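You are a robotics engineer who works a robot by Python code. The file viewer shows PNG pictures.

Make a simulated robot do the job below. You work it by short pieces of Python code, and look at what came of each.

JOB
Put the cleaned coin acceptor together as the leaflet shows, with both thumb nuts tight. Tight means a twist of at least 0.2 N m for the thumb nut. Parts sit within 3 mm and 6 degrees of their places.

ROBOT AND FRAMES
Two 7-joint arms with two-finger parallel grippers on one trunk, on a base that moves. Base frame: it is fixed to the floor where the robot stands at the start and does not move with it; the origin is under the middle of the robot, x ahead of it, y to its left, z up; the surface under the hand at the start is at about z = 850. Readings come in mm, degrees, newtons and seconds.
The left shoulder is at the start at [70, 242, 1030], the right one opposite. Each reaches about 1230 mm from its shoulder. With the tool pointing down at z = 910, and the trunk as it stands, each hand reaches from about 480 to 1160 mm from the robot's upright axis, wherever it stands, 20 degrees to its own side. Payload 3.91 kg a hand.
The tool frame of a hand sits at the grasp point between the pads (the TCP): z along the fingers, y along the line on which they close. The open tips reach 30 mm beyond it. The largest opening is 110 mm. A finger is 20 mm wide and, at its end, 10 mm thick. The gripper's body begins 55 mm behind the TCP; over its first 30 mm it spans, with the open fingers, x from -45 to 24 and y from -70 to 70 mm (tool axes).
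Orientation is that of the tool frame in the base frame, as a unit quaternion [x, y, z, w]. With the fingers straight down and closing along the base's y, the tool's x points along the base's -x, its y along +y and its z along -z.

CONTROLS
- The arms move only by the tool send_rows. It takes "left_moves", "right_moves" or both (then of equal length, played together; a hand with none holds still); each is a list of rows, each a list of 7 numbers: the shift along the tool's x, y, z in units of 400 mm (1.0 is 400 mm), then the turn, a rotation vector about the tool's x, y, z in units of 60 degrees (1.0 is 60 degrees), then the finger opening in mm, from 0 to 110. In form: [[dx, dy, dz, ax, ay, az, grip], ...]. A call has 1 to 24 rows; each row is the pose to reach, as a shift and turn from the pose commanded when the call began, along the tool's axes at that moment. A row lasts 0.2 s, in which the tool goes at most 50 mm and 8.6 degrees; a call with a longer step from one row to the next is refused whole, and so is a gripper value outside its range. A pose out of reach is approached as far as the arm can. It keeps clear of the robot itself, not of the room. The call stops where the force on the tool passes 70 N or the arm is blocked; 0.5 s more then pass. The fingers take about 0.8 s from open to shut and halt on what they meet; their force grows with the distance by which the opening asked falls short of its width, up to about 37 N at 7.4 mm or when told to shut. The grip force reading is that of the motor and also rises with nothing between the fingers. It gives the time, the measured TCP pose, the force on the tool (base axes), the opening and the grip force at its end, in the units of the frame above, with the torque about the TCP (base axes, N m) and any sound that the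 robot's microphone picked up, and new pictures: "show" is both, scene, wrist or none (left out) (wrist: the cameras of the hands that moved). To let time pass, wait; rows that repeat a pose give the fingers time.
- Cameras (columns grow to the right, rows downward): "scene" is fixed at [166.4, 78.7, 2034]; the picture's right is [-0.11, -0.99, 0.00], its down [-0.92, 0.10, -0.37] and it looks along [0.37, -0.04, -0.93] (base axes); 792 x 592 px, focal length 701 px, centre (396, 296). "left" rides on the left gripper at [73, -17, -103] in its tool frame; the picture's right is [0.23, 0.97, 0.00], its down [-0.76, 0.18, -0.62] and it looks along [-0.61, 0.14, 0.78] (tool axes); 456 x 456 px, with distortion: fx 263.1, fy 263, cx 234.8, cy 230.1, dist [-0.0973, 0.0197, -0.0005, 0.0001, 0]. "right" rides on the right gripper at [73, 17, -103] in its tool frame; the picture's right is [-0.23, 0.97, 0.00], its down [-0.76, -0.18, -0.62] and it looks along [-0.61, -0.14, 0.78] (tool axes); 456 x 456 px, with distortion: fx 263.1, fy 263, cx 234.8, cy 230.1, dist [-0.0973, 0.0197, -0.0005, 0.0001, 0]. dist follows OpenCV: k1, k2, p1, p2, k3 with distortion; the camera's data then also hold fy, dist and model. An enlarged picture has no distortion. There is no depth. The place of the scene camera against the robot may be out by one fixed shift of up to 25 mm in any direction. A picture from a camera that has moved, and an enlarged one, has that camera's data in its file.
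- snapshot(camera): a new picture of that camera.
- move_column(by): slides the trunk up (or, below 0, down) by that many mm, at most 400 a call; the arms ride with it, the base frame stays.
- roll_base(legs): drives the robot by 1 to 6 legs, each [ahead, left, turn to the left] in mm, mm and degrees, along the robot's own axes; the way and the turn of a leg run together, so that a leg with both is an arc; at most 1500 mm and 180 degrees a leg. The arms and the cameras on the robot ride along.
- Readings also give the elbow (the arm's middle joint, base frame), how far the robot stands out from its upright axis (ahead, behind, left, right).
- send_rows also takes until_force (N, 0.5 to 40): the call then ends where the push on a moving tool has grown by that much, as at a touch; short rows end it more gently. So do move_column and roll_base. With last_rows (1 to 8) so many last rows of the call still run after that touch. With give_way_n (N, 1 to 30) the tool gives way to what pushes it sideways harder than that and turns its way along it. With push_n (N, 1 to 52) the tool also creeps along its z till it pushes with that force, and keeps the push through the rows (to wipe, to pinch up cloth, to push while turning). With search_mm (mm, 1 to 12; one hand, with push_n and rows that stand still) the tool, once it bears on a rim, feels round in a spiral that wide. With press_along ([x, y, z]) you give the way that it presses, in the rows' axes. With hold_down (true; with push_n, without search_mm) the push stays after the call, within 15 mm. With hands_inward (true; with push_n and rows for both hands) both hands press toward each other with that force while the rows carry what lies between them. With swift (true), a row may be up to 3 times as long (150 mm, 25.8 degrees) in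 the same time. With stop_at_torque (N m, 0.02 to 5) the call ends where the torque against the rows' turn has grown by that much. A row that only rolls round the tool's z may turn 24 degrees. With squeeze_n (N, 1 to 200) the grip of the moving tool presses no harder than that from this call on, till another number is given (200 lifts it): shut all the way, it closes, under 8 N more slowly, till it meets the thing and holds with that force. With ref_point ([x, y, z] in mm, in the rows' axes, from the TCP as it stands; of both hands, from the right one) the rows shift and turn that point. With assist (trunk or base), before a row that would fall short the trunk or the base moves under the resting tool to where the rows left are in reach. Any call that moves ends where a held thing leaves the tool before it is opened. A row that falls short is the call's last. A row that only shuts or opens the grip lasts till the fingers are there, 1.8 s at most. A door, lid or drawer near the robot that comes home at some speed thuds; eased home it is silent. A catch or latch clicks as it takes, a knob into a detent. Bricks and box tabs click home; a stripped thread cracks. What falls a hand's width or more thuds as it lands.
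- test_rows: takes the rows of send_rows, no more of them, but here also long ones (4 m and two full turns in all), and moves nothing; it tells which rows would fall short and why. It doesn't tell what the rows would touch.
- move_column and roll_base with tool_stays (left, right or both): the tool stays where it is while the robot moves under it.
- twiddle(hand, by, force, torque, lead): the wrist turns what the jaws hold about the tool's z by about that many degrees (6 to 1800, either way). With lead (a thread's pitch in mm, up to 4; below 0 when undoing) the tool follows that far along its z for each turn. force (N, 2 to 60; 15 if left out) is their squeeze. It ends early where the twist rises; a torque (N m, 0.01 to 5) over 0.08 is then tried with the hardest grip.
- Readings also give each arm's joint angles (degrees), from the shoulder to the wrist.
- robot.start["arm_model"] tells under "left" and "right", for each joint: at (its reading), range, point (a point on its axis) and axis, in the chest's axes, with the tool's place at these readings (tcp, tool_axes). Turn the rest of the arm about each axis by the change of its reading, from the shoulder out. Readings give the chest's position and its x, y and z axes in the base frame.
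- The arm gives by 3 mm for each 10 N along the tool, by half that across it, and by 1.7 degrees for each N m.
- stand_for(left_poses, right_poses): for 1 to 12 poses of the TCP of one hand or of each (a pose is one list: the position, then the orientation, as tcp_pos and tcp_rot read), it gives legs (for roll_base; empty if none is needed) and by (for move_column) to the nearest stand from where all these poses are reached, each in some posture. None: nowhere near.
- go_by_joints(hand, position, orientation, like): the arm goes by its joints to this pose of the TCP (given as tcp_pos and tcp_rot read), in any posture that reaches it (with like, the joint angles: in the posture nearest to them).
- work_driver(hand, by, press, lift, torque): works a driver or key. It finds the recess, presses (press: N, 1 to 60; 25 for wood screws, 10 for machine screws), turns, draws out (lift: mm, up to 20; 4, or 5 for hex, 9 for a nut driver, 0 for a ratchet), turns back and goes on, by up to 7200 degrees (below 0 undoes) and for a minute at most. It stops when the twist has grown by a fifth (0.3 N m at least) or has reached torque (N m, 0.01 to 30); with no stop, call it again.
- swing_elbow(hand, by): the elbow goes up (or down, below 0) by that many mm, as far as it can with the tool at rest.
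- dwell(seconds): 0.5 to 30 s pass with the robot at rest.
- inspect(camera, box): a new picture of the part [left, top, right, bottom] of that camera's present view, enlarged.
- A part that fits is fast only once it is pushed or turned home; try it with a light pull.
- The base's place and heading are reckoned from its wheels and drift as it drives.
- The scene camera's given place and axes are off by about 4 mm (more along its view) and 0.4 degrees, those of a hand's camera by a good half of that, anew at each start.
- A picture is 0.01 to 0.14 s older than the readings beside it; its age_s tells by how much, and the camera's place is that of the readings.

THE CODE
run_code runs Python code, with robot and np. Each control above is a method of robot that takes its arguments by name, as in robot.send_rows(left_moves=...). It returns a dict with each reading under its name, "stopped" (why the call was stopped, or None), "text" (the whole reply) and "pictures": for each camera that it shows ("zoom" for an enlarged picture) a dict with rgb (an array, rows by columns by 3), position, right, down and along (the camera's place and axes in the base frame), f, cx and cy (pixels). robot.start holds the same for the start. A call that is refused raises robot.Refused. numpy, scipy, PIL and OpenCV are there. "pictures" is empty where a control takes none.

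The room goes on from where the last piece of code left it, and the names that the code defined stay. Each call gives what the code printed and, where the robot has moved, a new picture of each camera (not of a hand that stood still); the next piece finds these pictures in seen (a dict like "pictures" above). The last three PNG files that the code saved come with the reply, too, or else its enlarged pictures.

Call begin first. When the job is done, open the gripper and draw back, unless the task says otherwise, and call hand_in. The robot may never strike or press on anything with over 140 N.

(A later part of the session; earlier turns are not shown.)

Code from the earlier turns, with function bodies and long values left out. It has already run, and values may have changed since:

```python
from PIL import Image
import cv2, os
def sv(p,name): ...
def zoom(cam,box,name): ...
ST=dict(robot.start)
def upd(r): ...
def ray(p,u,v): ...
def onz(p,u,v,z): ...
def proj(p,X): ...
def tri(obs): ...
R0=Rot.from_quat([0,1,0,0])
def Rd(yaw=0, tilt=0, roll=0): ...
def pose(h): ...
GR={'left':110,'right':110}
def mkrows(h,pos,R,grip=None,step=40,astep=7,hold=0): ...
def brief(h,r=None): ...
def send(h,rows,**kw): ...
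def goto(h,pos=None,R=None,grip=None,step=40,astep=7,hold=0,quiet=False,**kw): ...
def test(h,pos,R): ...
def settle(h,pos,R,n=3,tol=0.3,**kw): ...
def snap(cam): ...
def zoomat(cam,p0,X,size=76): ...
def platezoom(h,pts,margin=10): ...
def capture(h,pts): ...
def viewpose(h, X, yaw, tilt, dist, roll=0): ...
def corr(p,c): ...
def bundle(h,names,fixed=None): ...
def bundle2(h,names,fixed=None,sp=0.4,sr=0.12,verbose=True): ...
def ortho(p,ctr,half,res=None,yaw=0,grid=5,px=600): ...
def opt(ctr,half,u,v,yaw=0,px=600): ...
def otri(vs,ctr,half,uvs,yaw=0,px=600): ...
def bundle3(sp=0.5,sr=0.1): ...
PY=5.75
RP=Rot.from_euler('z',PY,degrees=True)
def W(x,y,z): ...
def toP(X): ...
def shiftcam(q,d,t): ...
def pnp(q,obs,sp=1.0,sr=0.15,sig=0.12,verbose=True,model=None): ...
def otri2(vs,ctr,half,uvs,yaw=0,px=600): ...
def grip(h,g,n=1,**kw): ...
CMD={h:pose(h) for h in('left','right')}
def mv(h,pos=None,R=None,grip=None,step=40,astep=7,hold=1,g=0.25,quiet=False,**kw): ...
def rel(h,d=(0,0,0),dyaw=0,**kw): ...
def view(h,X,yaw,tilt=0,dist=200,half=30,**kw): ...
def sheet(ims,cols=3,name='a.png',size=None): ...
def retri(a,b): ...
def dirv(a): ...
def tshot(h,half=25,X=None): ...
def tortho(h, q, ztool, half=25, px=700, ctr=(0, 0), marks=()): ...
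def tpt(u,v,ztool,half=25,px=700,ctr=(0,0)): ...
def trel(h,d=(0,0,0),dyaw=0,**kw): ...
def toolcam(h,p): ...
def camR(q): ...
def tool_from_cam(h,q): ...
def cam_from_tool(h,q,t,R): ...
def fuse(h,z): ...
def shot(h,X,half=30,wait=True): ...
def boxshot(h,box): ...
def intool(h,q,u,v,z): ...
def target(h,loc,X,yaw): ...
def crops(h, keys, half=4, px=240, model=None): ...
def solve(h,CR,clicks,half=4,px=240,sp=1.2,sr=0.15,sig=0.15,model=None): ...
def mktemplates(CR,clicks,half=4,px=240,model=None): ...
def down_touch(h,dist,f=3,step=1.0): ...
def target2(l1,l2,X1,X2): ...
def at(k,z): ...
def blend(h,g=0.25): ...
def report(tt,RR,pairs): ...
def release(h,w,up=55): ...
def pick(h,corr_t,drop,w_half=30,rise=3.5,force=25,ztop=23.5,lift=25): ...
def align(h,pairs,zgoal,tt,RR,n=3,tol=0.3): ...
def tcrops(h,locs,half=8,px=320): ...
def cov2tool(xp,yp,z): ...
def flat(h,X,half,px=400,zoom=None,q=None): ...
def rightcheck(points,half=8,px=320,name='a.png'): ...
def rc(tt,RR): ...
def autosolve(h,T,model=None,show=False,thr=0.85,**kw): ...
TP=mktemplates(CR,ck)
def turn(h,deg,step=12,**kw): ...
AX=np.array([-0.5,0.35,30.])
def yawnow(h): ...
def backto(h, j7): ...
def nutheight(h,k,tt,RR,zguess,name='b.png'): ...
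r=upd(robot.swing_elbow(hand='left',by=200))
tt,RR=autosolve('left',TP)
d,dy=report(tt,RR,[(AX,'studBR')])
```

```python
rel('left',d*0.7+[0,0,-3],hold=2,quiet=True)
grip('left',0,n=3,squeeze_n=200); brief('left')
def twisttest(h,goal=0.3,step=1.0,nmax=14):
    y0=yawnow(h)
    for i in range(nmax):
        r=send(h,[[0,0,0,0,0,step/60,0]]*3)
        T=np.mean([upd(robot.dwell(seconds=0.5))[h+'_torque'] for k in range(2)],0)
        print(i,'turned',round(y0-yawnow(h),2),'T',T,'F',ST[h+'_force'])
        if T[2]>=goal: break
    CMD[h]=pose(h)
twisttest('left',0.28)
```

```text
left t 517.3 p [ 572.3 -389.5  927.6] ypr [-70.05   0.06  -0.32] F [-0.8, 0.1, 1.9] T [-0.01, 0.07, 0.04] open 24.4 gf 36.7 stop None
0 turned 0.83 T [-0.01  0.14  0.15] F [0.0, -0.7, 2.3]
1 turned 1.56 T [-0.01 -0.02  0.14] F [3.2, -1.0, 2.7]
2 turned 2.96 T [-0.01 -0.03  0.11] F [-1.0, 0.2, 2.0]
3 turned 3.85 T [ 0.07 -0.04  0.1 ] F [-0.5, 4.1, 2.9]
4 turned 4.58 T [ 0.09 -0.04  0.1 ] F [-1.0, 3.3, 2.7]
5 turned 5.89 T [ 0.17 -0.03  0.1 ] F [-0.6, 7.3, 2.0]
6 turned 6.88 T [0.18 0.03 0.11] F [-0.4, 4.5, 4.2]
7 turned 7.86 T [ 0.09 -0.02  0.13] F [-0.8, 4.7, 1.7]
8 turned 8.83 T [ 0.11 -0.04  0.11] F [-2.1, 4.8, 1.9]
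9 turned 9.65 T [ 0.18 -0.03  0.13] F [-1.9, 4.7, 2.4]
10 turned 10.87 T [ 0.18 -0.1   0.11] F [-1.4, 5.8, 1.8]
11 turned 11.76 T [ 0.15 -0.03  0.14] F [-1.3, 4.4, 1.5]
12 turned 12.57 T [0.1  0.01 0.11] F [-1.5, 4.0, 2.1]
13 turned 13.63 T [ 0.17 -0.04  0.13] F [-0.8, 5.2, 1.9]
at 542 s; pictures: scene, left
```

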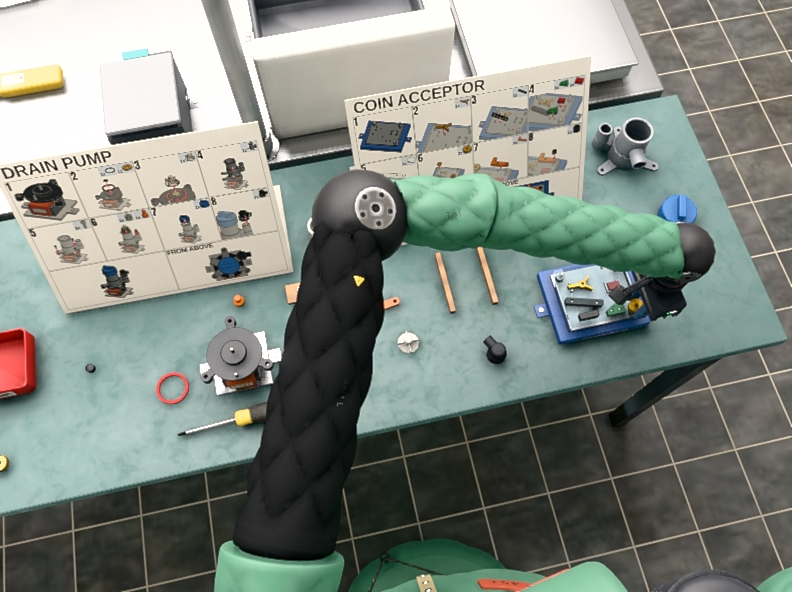

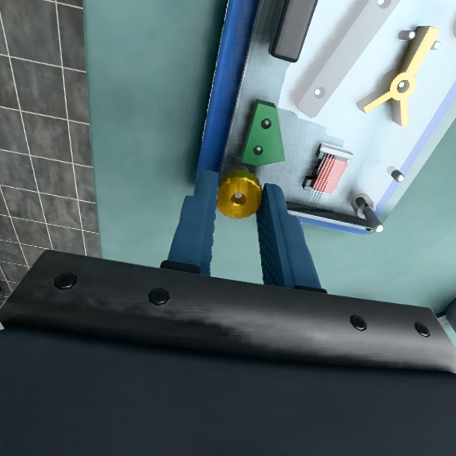

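```python
import shutil; shutil.copy('b.png','old.png'); old=np.array(Image.open('old.png')); os.remove('old.png')
tt,RR=autosolve('left',TP,thr=0.8); d,dy=report(tt,RR,[(AX,'studBR')]); brief('left')
nutheight('left','studBR',tt,RR,905)
sheet([old,np.array(Image.open('b.png'))],2,'b.png')
```

```text
rail1 out
scores [0.95, 0.99, 0.98, 0.94, 0.98, 0.9, 0.87]
d [-1.5   0.48 -0.04  0.1  -0.   -0.08] res [ 0.05 -0.04 -0.04  0.06 -0.08 -0.01 -0.   -0.02  0.05  0.04 -0.01 -0.02  0.01 -0.01]
   off (plate axes) [-0.18 -0.09] z 897.54
   correction [0.17 0.11 0.  ] 0 tilt [-83.81   0.22  -0.06]
left t 542.1 p [ 573.1 -391.5  927.8] ypr [-83.68   0.09  -0.08] F [-1.1, 4.5, 0.5] T [0.16, -0.03, 0.12] open 24.8 gf 37.2 stop None
a point 1 mm lower shows at px offset [-7.54  2.07]
at 543 s; pictures: scene, b.png
```

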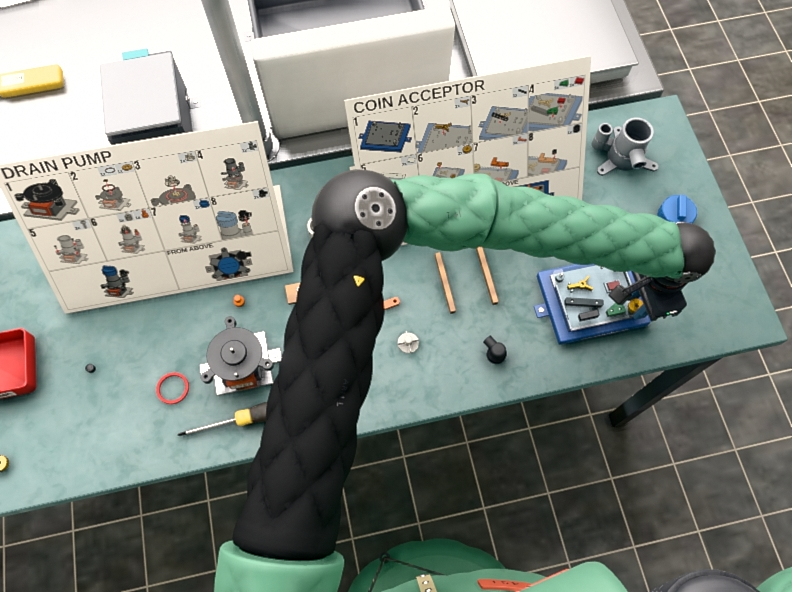

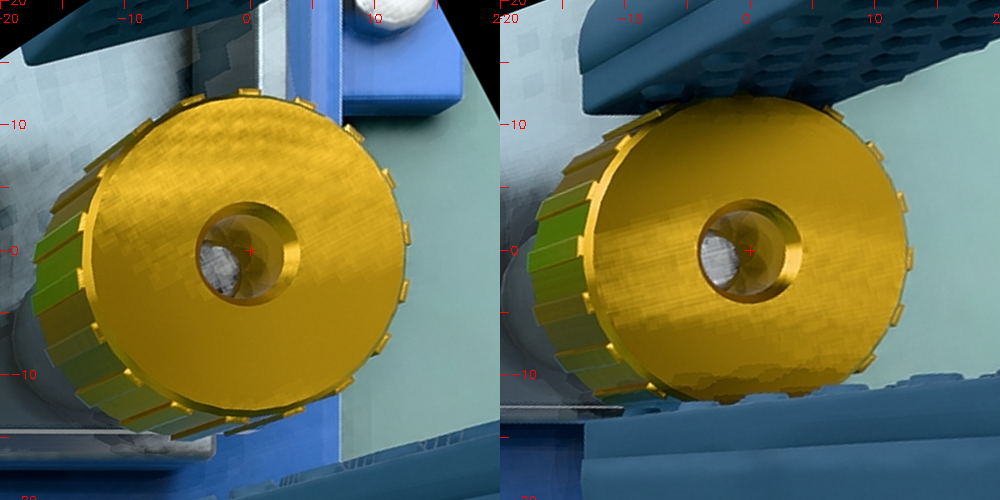

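```python
grip('left',33,n=3); CMD['left']=pose('left'); brief('left')
grip('left',0,n=3); brief('left')
y0=yawnow('left')
r=turn('left',24,step=1,stop_at_torque=0.3); print(r['stopped'],y0-yawnow('left'))
for i in range(3): upd(robot.dwell(seconds=0.5)); brief('left')
```

```text
left t 544.4 p [ 573.3 -391.5  928.2] ypr [-83.68   0.17  -0.15] F [0.3, -0.2, 0.1] T [0.01, -0.02, -0.01] open 32.6 gf 0.2 stop None
left t 546.0 p [ 573.1 -391.3  927.7] ypr [-83.84   0.42  -0.22] F [-0.8, 0.2, -2.2] T [-0.02, -0.08, 0.0] open 24.3 gf 37.1 stop None
left t 547.0 p [ 573.  -391.4  927.7] ypr [-84.89   0.33  -0.15] F [2.6, -0.9, 0.6] T [-0.03, -0.08, -0.03] open 24.3 gf 37.4 stop stopped in row 3 (left hand): the torque grew by the amount asked; the commanded pose is now the measured one
stopped in row 3 (left hand): the torque grew by the amount asked; the commanded pose is now the measured one 1.0556958479151746
left t 547.5 p [ 573.  -391.4  927.7] ypr [-84.73   0.33  -0.15] F [3.2, -0.4, 0.0] T [0.03, -0.12, -0.06] open 24.3 gf 37.0 stop None
left t 548.1 p [ 573.  -391.4  927.7] ypr [-84.73   0.33  -0.15] F [3.9, 0.0, 0.1] T [-0.02, -0.06, -0.05] open 24.3 gf 36.8 stop None
left t 548.6 p [ 573.  -391.4  927.7] ypr [-84.73   0.33  -0.15] F [2.4, -0.4, -0.5] T [0.02, -0.08, 0.02] open 24.3 gf 36.9 stop None
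at 549 s; pictures: scene
```

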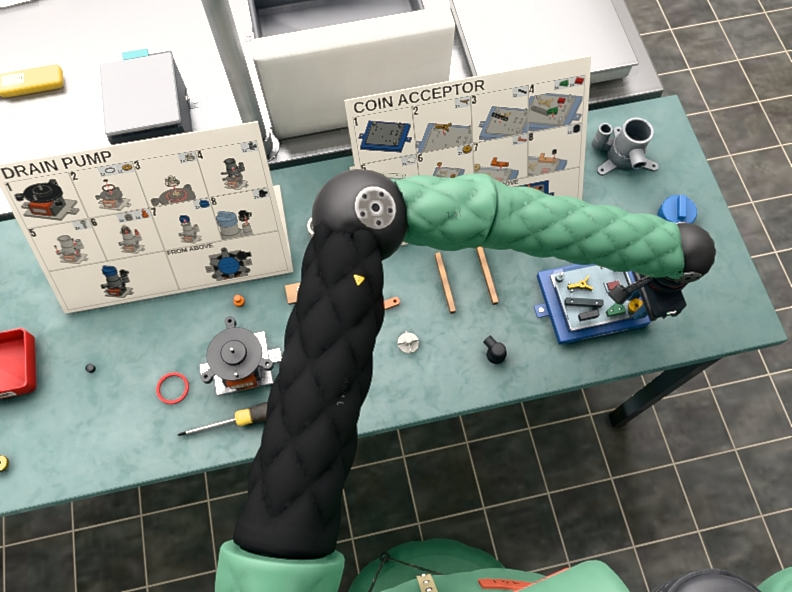

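```python
y0=yawnow('left'); t0=ST['clock']
r=send('left',[[0,0,0,0,0,1.2/60,0]])
print(round(ST['clock']-t0,1),round(y0-yawnow('left'),2),ST['left_torque'])
for i in range(12):
    upd(robot.dwell(seconds=0.5)); print(round(ST['clock']-t0,1),round(y0-yawnow('left'),2),ST['left_torque'],ST['left_joint angles'][6])
```

```text
0.5 0.49 [-0.03, -0.04, 0.33]
1.0 0.97 [-0.01, -0.01, 0.19] 10.7
1.5 0.97 [-0.01, -0.03, 0.16] 10.6
2.0 0.97 [-0.01, -0.02, 0.1] 10.6
2.5 0.97 [-0.02, -0.04, 0.12] 10.6
3.1 0.97 [-0.02, -0.05, 0.11] 10.6
3.6 0.97 [-0.01, -0.02, 0.1] 10.6
4.1 0.97 [-0.01, -0.05, 0.13] 10.6
4.6 0.97 [-0.05, 0.0, 0.11] 10.6
5.1 0.97 [-0.03, -0.05, 0.12] 10.6
5.6 0.97 [-0.02, -0.02, 0.06] 10.6
6.1 0.97 [-0.03, -0.03, 0.11] 10.6
6.6 0.97 [0.02, -0.04, 0.1] 10.6
at 555 s; pictures: scene
```

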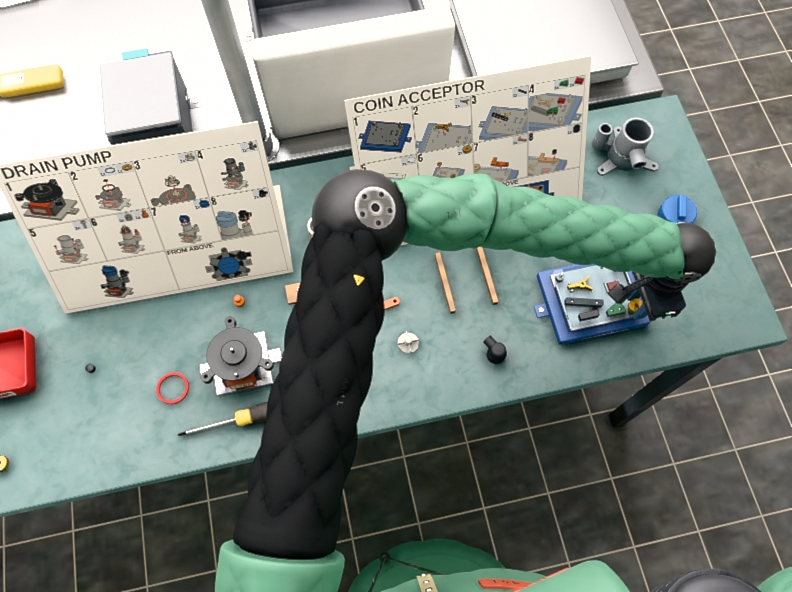

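```python
def ribphase(h='left',ztop=None,show=None,ctr=(-0.5,0.35)):
    q=boxshot(h,[200,160,276,236]); im=tortho(h,q,ztop,16,640,ctr=ctr)
    g=cv2.cvtColor(im,cv2.COLOR_RGB2GRAY).astype('f4')
    if show is not None: show.append(im)
    return g
def polar(g,c=(319.5,319.5),r0=245,r1=268):
    a=np.radians(np.arange(-45,45,0.1)+180); rr=np.arange(r0,r1)
    X=c[0]+np.outer(rr,np.sin(a)); Y=c[1]+np.outer(rr,np.cos(a))
    return cv2.remap(g,X.astype('f4'),Y.astype('f4'),cv2.INTER_CUBIC)
shw=[]; zt=927.5-904.8
y0=yawnow('left'); G=[ribphase(ztop=zt,show=shw)]
for i in range(4):
    r=send('left',[[0,0,0,0,0,1.0/60,0]]); T0=ST['left_torque'][2]
    Ts=[upd(robot.dwell(seconds=0.5))['left_torque'][2] for k in range(5)]
    G.append(ribphase(ztop=zt,show=shw)); print(round(y0-yawnow('left'),2),T0,Ts,ST['left_opening'])
sheet([shw[0],shw[-1]],2)
```

```text
1.13 0.35 [0.22, 0.13, 0.16, 0.11, 0.12] 24.3
1.94 0.3 [0.18, 0.09, 0.1, 0.11, 0.12] 24.3
2.84 0.31 [0.16, 0.11, 0.09, 0.13, 0.1] 24.3
3.81 0.29 [0.19, 0.16, 0.1, 0.12, 0.15] 24.4
at 567 s; pictures: scene, left, a.png
```

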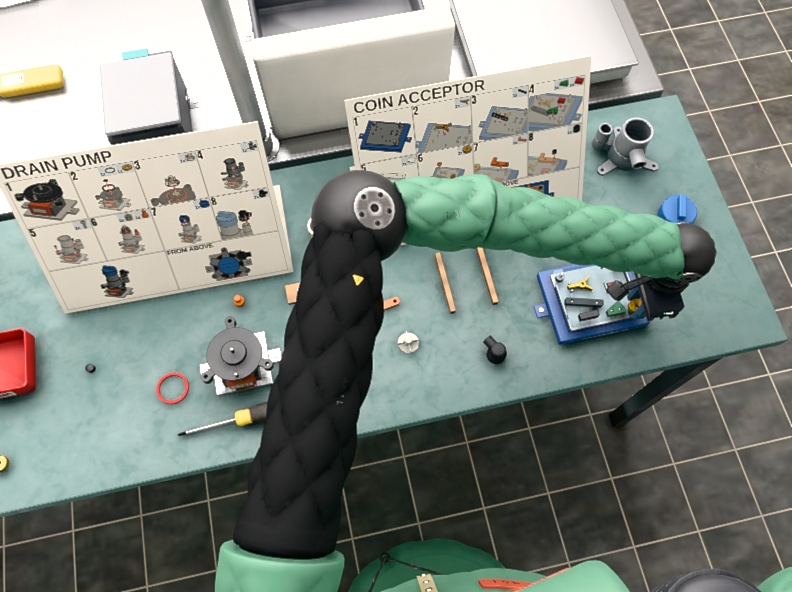

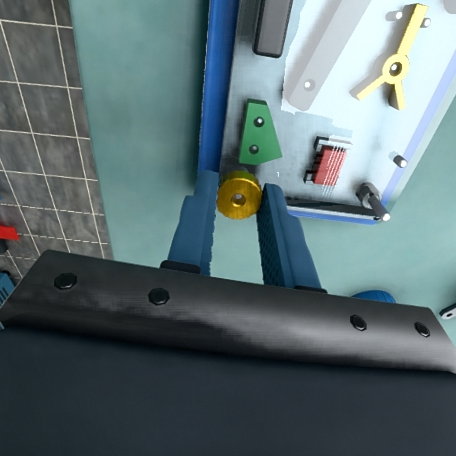

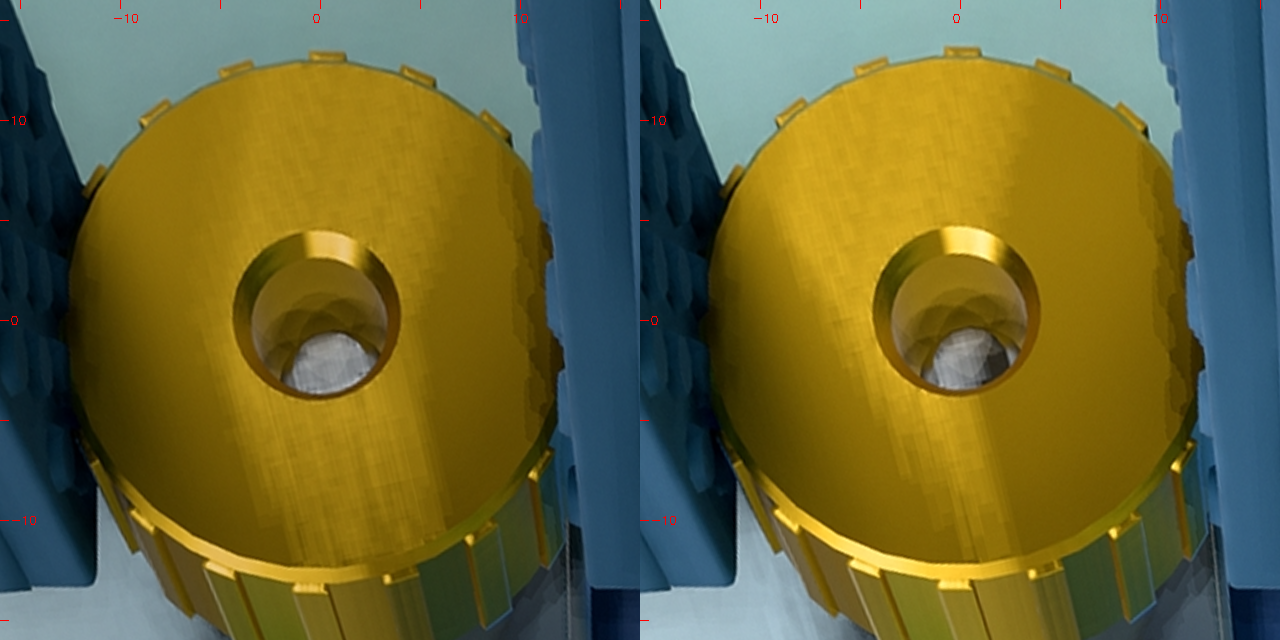

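```python
t0=ST['clock']
for i in range(6):
    r=send('right',[[0,0,0,0,0,(1 if i%2==0 else -1)*j*2/60,60 if i%2==0 else 20] for j in range(1,6)])
    print(round(ST['clock']-t0,1),ST['left_torque'],round(yawnow('left'),2),ST['left_force'])
```

```text
1.4 [0.0, -0.04, 0.08] -89.51 [2.8, -0.5, 0.1]
2.7 [-0.06, -0.05, 0.09] -89.51 [2.7, -0.8, 0.0]
4.2 [-0.05, -0.07, 0.11] -89.51 [2.8, -1.0, -0.8]
5.6 [-0.04, -0.04, 0.11] -89.51 [3.3, -1.2, -0.3]
6.8 [-0.01, -0.02, 0.09] -89.51 [3.3, -1.5, 0.0]
8.3 [0.0, -0.02, 0.08] -89.51 [2.9, -1.5, -0.9]
at 576 s; pictures: scene, right
```

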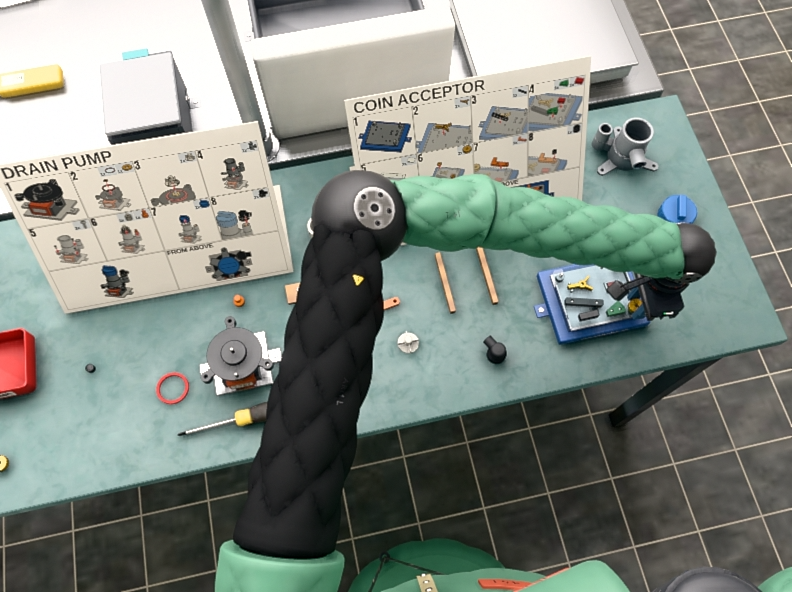

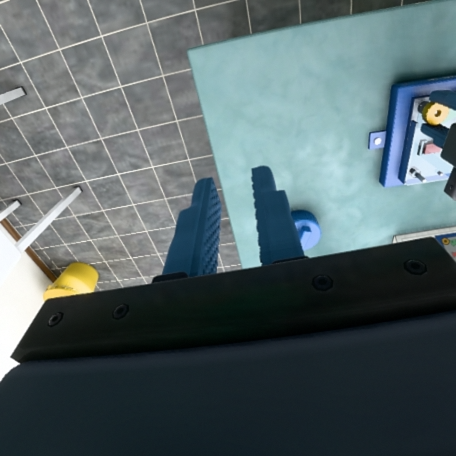

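```python
CMD['right']=pose('right')
def steps(h,n,deg,nd=3):
    y0=yawnow(h); out=[]
    for i in range(n):
        r=send(h,[[0,0,0,0,0,deg/60,0]]); T0=ST[h+'_torque'][2]
        Ts=[upd(robot.dwell(seconds=0.5))[h+'_torque'][2] for k in range(nd)]
        a=(y0-yawnow(h)+180)%360-180
        print('%6.1f'%a,T0,Ts,ST[h+'_opening'],ST[h+'_force']); out.append((a,T0,Ts))
    CMD[h]=pose(h); return out
shw=[]; ribphase(ztop=zt,show=shw)
o1=steps('left',24,-1.0,4)
ribphase(ztop=zt,show=shw); sheet(shw,2)
```

```text
-0.5 -0.03 [-0.09, -0.04, -0.05, -0.05] 24.3 [-0.4, -0.8, 0.5]
  -1.5 -0.13 [-0.02, -0.06, -0.06, -0.02] 24.3 [-0.2, -0.1, -0.7]
  -2.5 -0.07 [-0.03, -0.03, -0.06, 0.01] 24.3 [2.5, -1.5, -0.4]
  -3.5 -0.1 [-0.08, -0.04, -0.01, -0.04] 24.5 [1.6, -0.5, 1.5]
  -4.5 -0.11 [-0.07, -0.06, -0.04, -0.03] 24.4 [2.9, -0.3, 1.6]
  -5.4 -0.03 [-0.06, -0.02, -0.01, -0.01] 24.4 [3.3, -1.0, 0.9]
  -6.5 -0.06 [0.0, -0.03, 0.0, 0.0] 24.3 [3.8, -0.9, -0.5]
  -7.4 -0.02 [-0.02, -0.04, 0.01, -0.01] 24.4 [-0.9, -0.2, 0.0]
  -8.7 0.0 [0.04, 0.08, 0.1, 0.07] 24.3 [2.7, 1.0, 2.5]
  -9.7 0.04 [0.08, 0.09, 0.07, 0.06] 24.0 [-1.0, 3.5, -0.3]
 -10.4 0.04 [0.04, 0.08, 0.06, 0.06] 23.9 [-0.7, -1.1, -0.4]
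 -11.7 0.07 [0.06, 0.14, 0.13, 0.08] 23.4 [3.4, -0.2, 2.0]
 -12.6 0.1 [0.09, 0.13, 0.12, 0.13] 23.4 [4.0, -0.7, 1.0]
 -13.7 0.16 [0.13, 0.11, 0.14, 0.11] 23.5 [3.5, 3.0, 1.9]
 -14.5 0.04 [0.08, 0.06, 0.05, 0.1] 23.5 [3.5, -0.9, 1.6]
 -15.4 -0.1 [-0.08, -0.03, -0.04, 0.02] 23.2 [3.1, -0.8, 0.9]
 -16.3 -0.09 [-0.01, -0.03, -0.05, -0.05] 23.2 [3.0, -1.7, 0.3]
 -17.2 -0.17 [-0.05, -0.04, -0.04, -0.02] 23.1 [3.1, -1.3, 0.4]
 -18.5 -0.16 [-0.16, -0.07, -0.07, -0.04] 23.1 [2.9, -1.7, 0.5]
 -19.3 -0.2 [-0.08, -0.07, -0.06, -0.03] 23.1 [2.7, -1.7, -0.3]
 -20.3 -0.22 [-0.05, -0.06, -0.05, -0.03] 23.1 [0.5, 3.1, -0.8]
 -21.5 -0.23 [-0.05, -0.07, -0.05, -0.05] 23.1 [2.4, 2.5, 0.3]
 -22.7 -0.24 [-0.12, -0.09, -0.06, -0.05] 23.2 [4.0, -0.6, 1.7]
 -23.3 -0.2 [-0.11, -0.04, -0.08, -0.05] 23.2 [3.2, -2.2, 0.6]
at 636 s; pictures: scene, left, a.png
```

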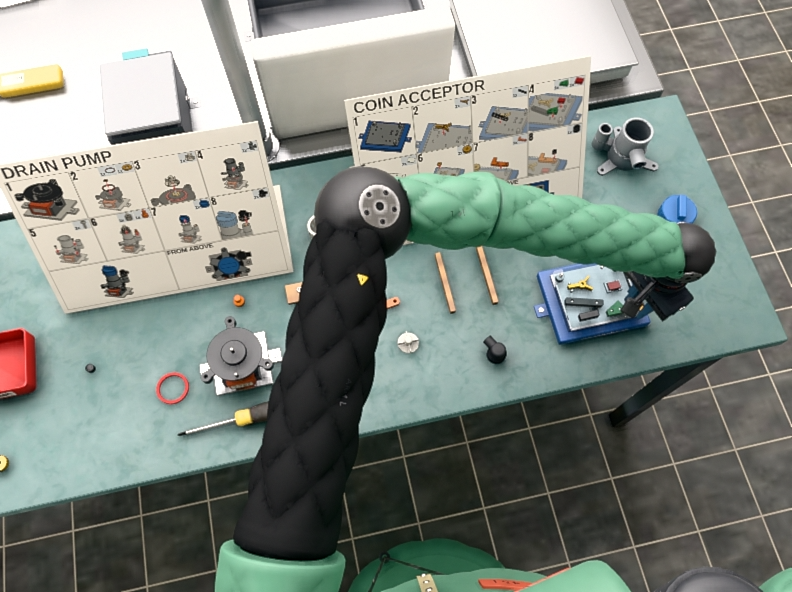

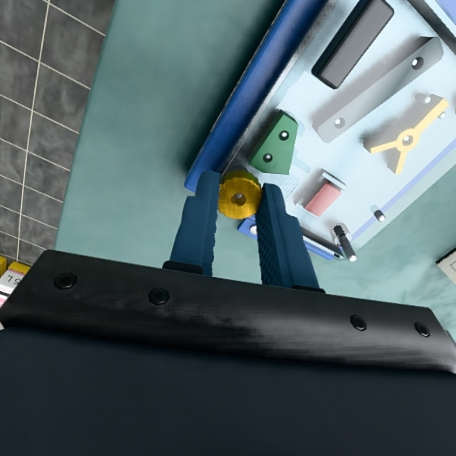

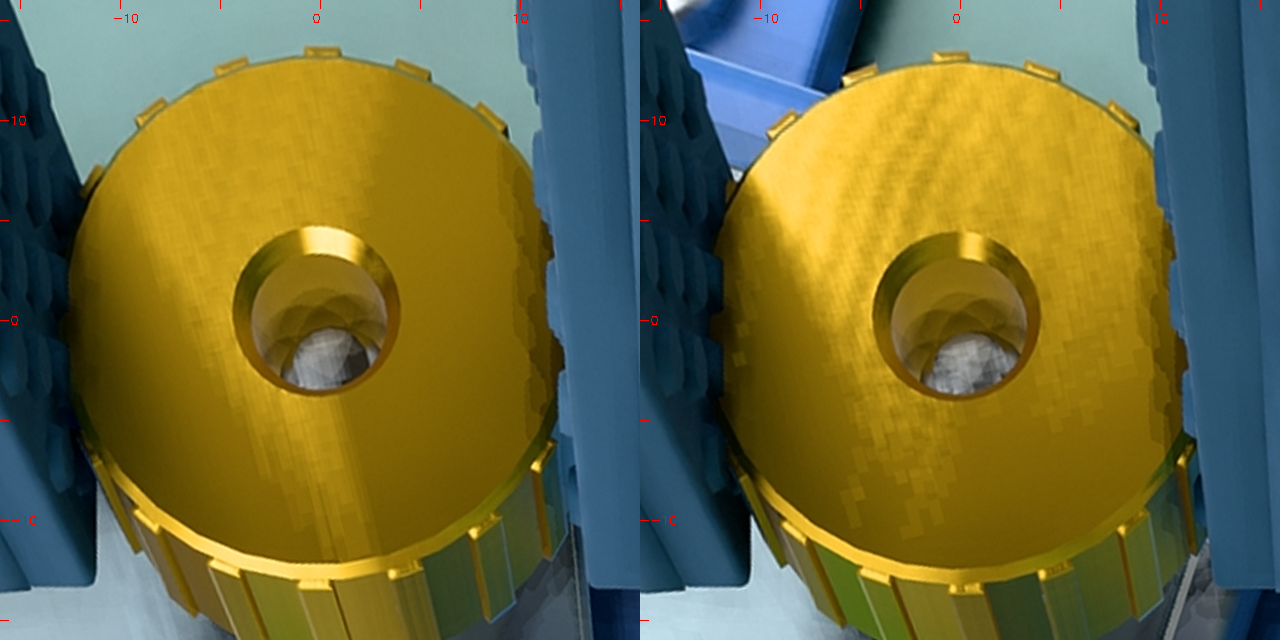

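```python
y0=yawnow('left'); shw=[]; ribphase(ztop=zt,show=shw)
r=turn('left',36,step=1.5,stop_at_torque=0.40); print(r['stopped'],y0-yawnow('left'))
ribphase(ztop=zt,show=shw); sheet(shw,2)
```

```text
left t 637.5 p [ 573.  -391.3  927.7] ypr [-69.48   0.22   0.12] F [0.4, 1.1, 0.3] T [0.02, -0.02, -0.05] open 23.2 gf 37.1 stop stopped in row 4 (left hand): the torque grew by the amount asked; the commanded pose is now the measured one
stopped in row 4 (left hand): the torque grew by the amount asked; the commanded pose is now the measured one 3.3045796979052966
at 637 s; pictures: scene, left, a.png
```

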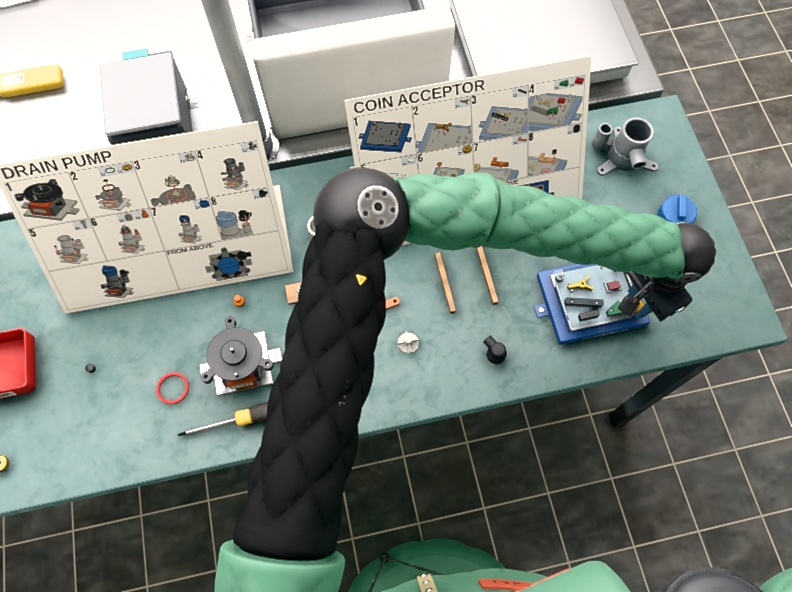

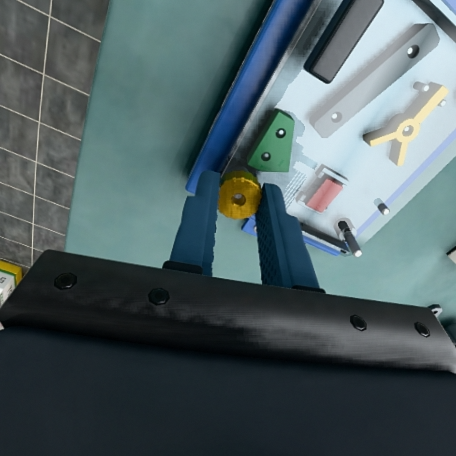

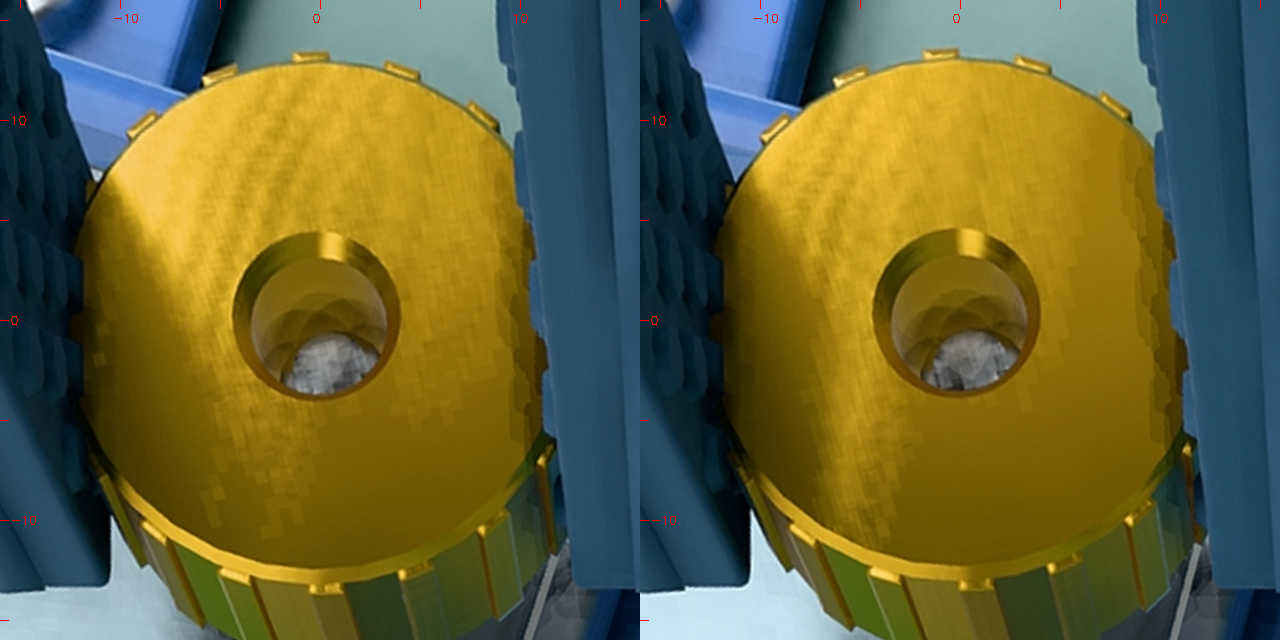

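```python
def ribangle(im):
    # phase of the 18 ribs on the far rim, against the plain background
    g=im.astype('f4'); yel=np.clip((g[...,0]-g[...,2])/60,0,1)
    hsv=yel
    # centre from the countersink ring is steady; use the outer rim ribs on both halves of the far side
    a=np.radians(np.arange(-30,30,0.1)); rr=np.arange(250,275)
    return yel
def ribpos(im):
    g=im.astype('f4'); yel=np.clip((g[...,0]-g[...,2]-10)/50,0,1)
    top=yel[30:110].sum(0); xs=np.arange(640)
    s=slice(200,440); co=np.polyfit(xs[s],top[s],4); r=top[s]-np.polyval(co,xs[s])
    ph=np.angle((r*np.exp(-2j*np.pi*np.degrees(np.arcsin((xs[s]-317)/262))/20)).sum())
    return -ph/(2*np.pi)*20
print([round(ribpos(i),2) for i in shw])
def slowturn(h,n,deg,rows=24):
    sh=[]; ribphase(ztop=zt,show=sh); p0=ribpos(sh[-1]); y0=yawnow(h); tot=0
    for i in range(n):
        r=send(h,[[0,0,0,0,0,deg*j/rows/60,0] for j in range(1,rows+1)],stop_at_torque=0.5); T=ST[h+'_torque'][2]
        ribphase(ztop=zt,show=sh); p=ribpos(sh[-1]); tot+=(p-p0+10)%20-10; p0=p
        a=(y0-yawnow(h)+180)%360-180
        print('hand %.2f slip %.2f nut %.2f T %.2f open %.1f'%(a,-tot,a+tot,T,ST[h+'_opening']),r['stopped'])
        if r['stopped']: break
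    CMD[h]=pose(h); sheet([sh[0],sh[-1]],2,size=400)
slowturn('left',5,2.4)
```

```text
[np.float64(-1.6), np.float64(-3.81)]
hand 1.72 slip -0.10 nut 1.82 T 0.27 open 23.2 None
hand 4.01 slip 0.01 nut 4.01 T 0.24 open 23.2 None
hand 6.39 slip -0.00 nut 6.40 T 0.22 open 23.2 None
hand 8.75 slip -0.04 nut 8.79 T 0.24 open 23.2 None
hand 11.19 slip 0.13 nut 11.06 T 0.15 open 23.2 None
at 663 s; pictures: scene, left, a.png
```

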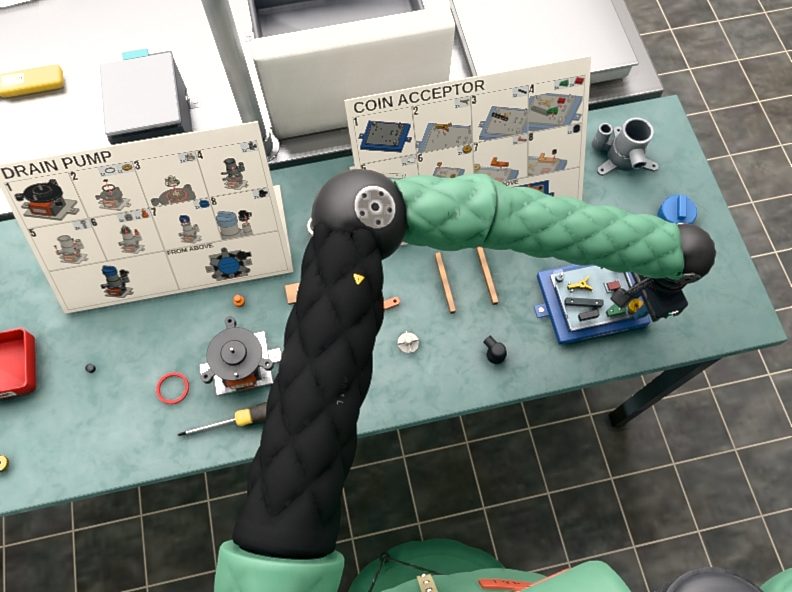

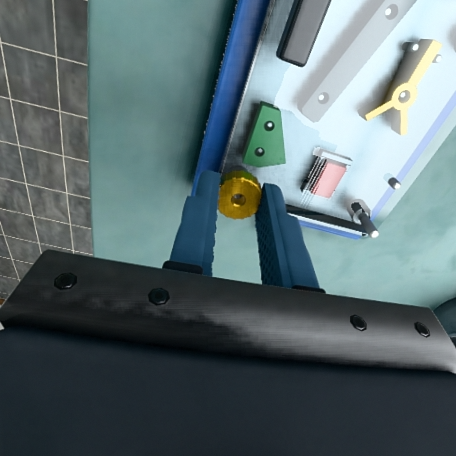

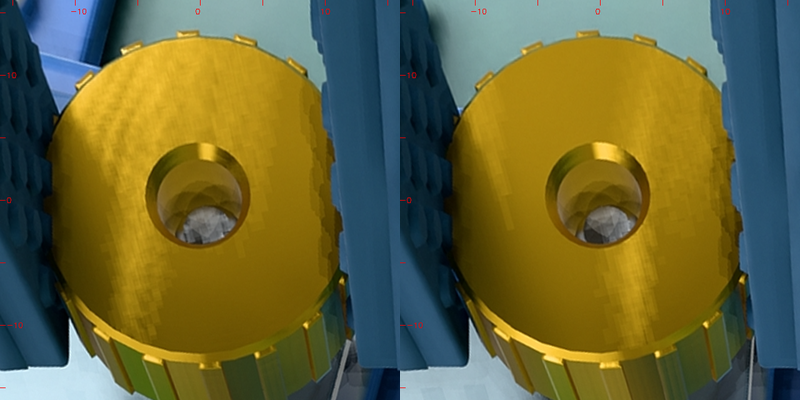

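```python
y0=yawnow('left'); t0=ST['clock']
sh=[]; ribphase(ztop=zt,show=sh)
print([upd(robot.dwell(seconds=0.5))['left_torque'][2] for k in range(8)],y0-yawnow('left'))
o=steps('left',2,1.0,10)
ribphase(ztop=zt,show=sh); print([round(ribpos(i),2) for i in sh]); sheet(sh,2,size=300)
```

```text
[0.11, 0.07, 0.14, 0.14, 0.09, 0.07, 0.11, 0.09] 0.2487191995939213
   1.0 0.29 [0.15, 0.14, 0.07, 0.11, 0.12, 0.1, 0.16, 0.13, 0.13, 0.13] 23.2 [3.7, -5.0, -0.1]
   2.3 0.33 [0.2, 0.13, 0.1, 0.13, 0.08, 0.08, 0.13, 0.12, 0.15, 0.07] 23.2 [4.0, -1.5, 1.4]
[np.float64(-3.96), np.float64(-4.34)]
at 678 s; pictures: scene, a.png
```

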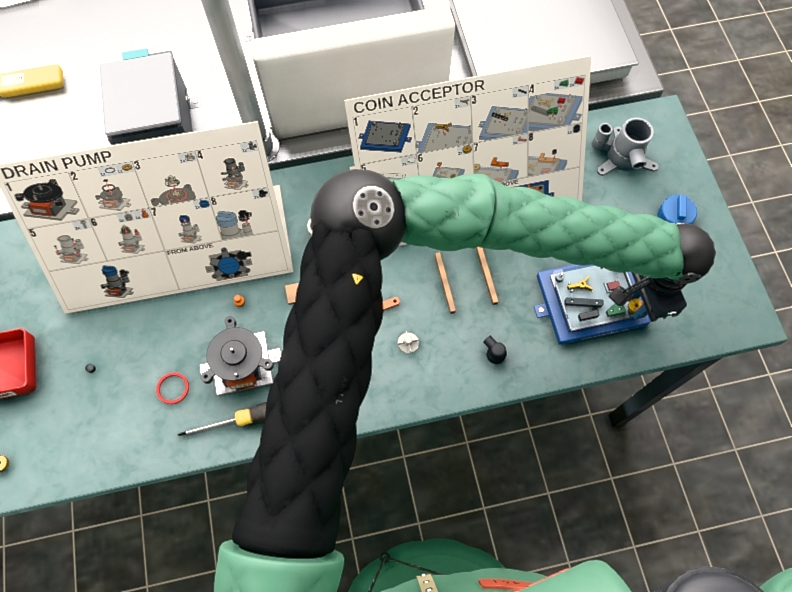

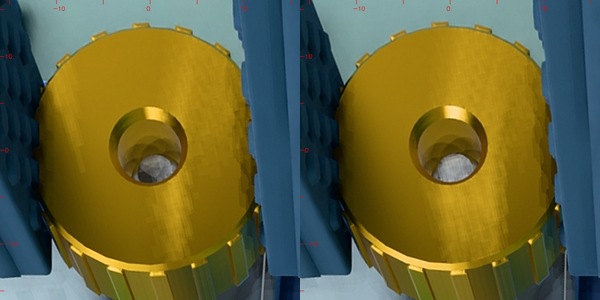

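```python
print([k for k in ST if not k.startswith(('left_','right_'))])
KNOWN=set(ST)
_upd=upd
def upd(r):
    new=[k for k in r if k not in KNOWN and k!='pictures']
    for k in new: print('  NEW KEY',k,r[k])
    return _upd(r)
def plateau(h,n=6):
    upd(robot.dwell(seconds=2.0)); return np.mean([upd(robot.dwell(seconds=0.5))[h+'_torque'][2] for k in range(n)])
y0=yawnow('left')
for i in range(3):
    for j in range(3):
        r=send('left',[[0,0,0,0,0,4.0*j/24/60,0] for j in range(1,25)],stop_at_torque=0.45); T=ST['left_torque'][2]
        print('  %.1f'%(y0-yawnow('left')),T,r['stopped'])
    sh=[]; ribphase(ztop=zt,show=sh)
    print('plateau %.3f'%plateau('left'),'rib',round(ribpos(sh[0]),2),ST['left_opening'],ST['left_force'])
CMD['left']=pose('left'); sheet(sh,1,size=300)
```

```text
['stopped', 'text', 'clock', 'trunk travel left (down, up)', 'robot x, y, heading', 'stands out', 'chest position', 'chest axes', 'pictures', 'arm_model', "left joints allow a turn about the tool's z of", "right joints allow a turn about the tool's z of", 'stopped in row 14 (left hand)', 'stopped in row 8 (left hand)', 'stopped in row 9 (left hand)', 'stopped in row 11 (left hand)', 'stopped in row 22 (left hand)', 'stopped in row 10 (left hand)', 'stopped in row 12 (left hand)', 'stopped in row 15 (left hand)', 'left hand out of reach, approached as far as the arm can', 'stopped in row 6 (left hand)', 'fingers rolled', 'strokes', 'stopped in row 3 (left hand)', 'stopped in row 4 (left hand)']
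  3.5 0.21 None
  7.5 0.28 None
  11.6 0.31 None
plateau 0.142 rib -5.13 23.4 [-1.2, -1.1, -0.3]
  15.7 0.25 None
  19.7 0.17 None
  23.6 0.24 None
plateau 0.107 rib -5.01 23.4 [-0.6, -0.5, 0.3]
  27.6 0.23 None
  31.6 0.31 None
  35.6 0.27 None
plateau 0.148 rib -5.16 23.4 [-1.4, 1.5, -0.1]
at 744 s; pictures: scene, left, a.png
```

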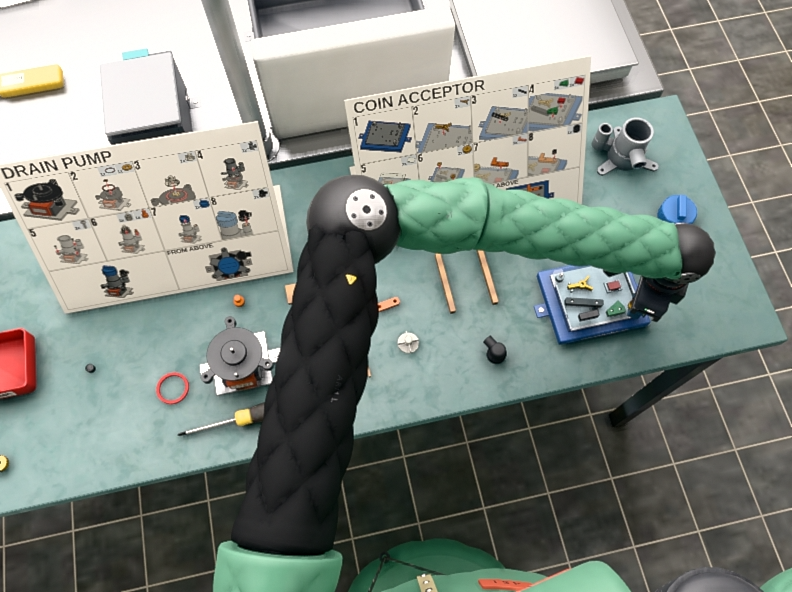

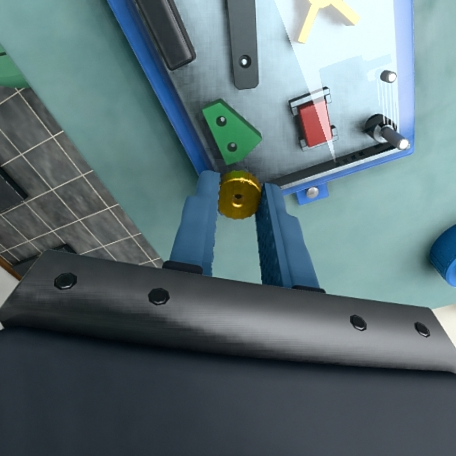

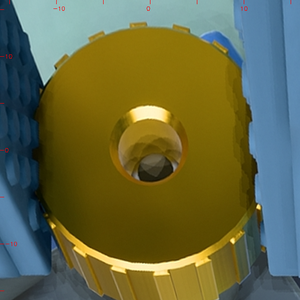

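```python
release('left',36,up=90)
mv('left',[560,-300,1040],Rd(-60),grip=44)
mv('left',[540,150,1060],Rd(-10))
mv('left',[450,600,1050],Rd(30))
Xn2=np.array([435,723,863.])
v1=view('left',Xn2,45,0,280,half=60); print(ST['left_elbow'])
Image.fromarray(ortho(v1,Xn2,60,px=600)).save('a.png')
```

```text
left t 744.7 p [ 573.1 -391.   928.1] ypr [-119.23    0.16   -0.04] F [-0.3, 0.4, -0.4] T [0.0, -0.01, 0.0] open 36.3 gf 0.0 stop None
left t 748.2 p [ 572.4 -389.1 1017.5] ypr [-119.23    0.16   -0.04] F [0.5, 0.2, 0.1] T [0.03, 0.02, 0.02] open 36.3 gf 0.1 stop None
left t 750.5 p [ 559.2 -300.4 1039.4] ypr [-60.16   0.16   0.04] F [-0.1, 0.1, 0.1] T [0.0, 0.0, -0.01] open 44.1 gf 0.0 stop None
left t 753.7 p [ 539.6  151.2 1062.5] ypr [-9.98  0.27  0.44] F [-0.1, 0.3, -0.6] T [-0.01, 0.02, 0.01] open 44.1 gf 0.0 stop None
left t 757.2 p [ 451.3  600.4 1049.9] ypr [29.66 -0.14  0.08] F [-0.4, 0.8, 0.0] T [-0.02, -0.03, -0.01] open 44.1 gf 0.1 stop None
left t 758.2 p [ 415.2  666.5 1011.3] ypr [44.92  0.15 -0.06] F [-0.3, -0.1, -0.5] T [-0.03, -0.01, -0.01] open 44.1 gf 0.0 stop None
[-74.0, 755.3, 1105.1]
at 759 s; pictures: scene, left, a.png
```

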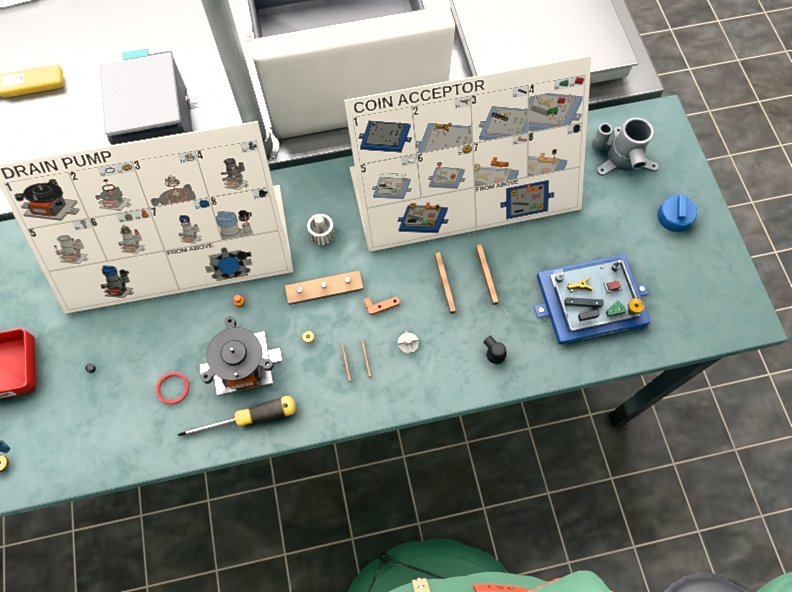

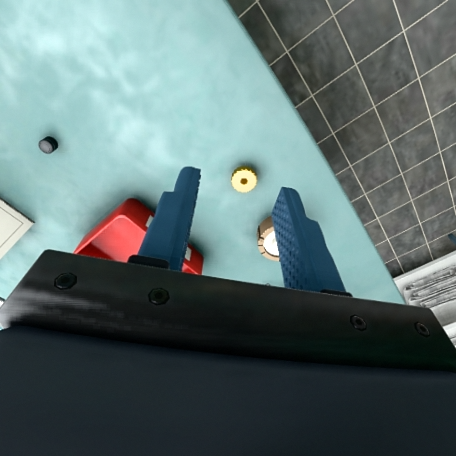

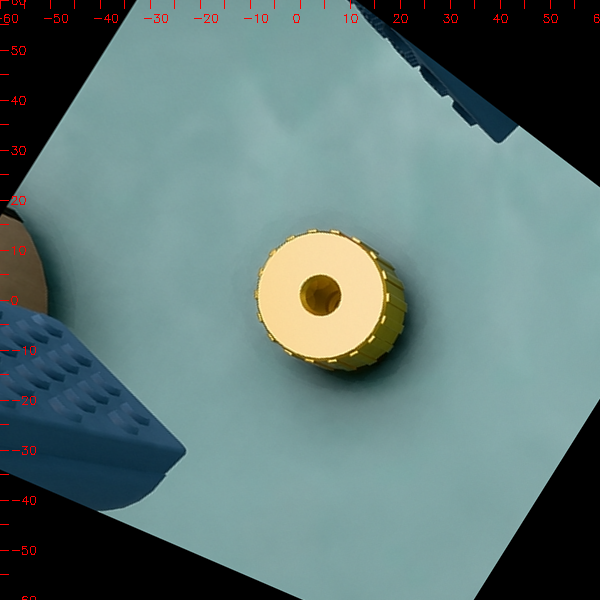

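```python
c=opt(Xn2,60,320,295); print(c)
mv('left',[c[0],c[1],950],Rd(55),grip=42,step=20)
mv('left',[c[0],c[1],900],Rd(55),step=10); print(ST['left_elbow'])
q=tshot('left',30); Image.fromarray(tortho('left',q,q['tcp'][0][2]-863,18,450)).save('a.png'); print(q['tcp'][0])
```

```text
[435.9 718.9 863. ]
left t 760.1 p [434.6 718.5 950.6] ypr [54.92  0.15 -0.05] F [-0.7, -0.5, 0.1] T [-0.03, 0.01, -0.01] open 41.9 gf 0.0 stop None
left t 761.8 p [437.1 719.8 900.8] ypr [54.92 -0.05  0.1 ] F [-0.9, 0.3, 0.1] T [0.02, -0.01, 0.03] open 41.9 gf 0.1 stop None
[-65.1, 758.8, 1109.4]
[436.24 719.68 900.99]
at 762 s; pictures: scene, left, a.png
```

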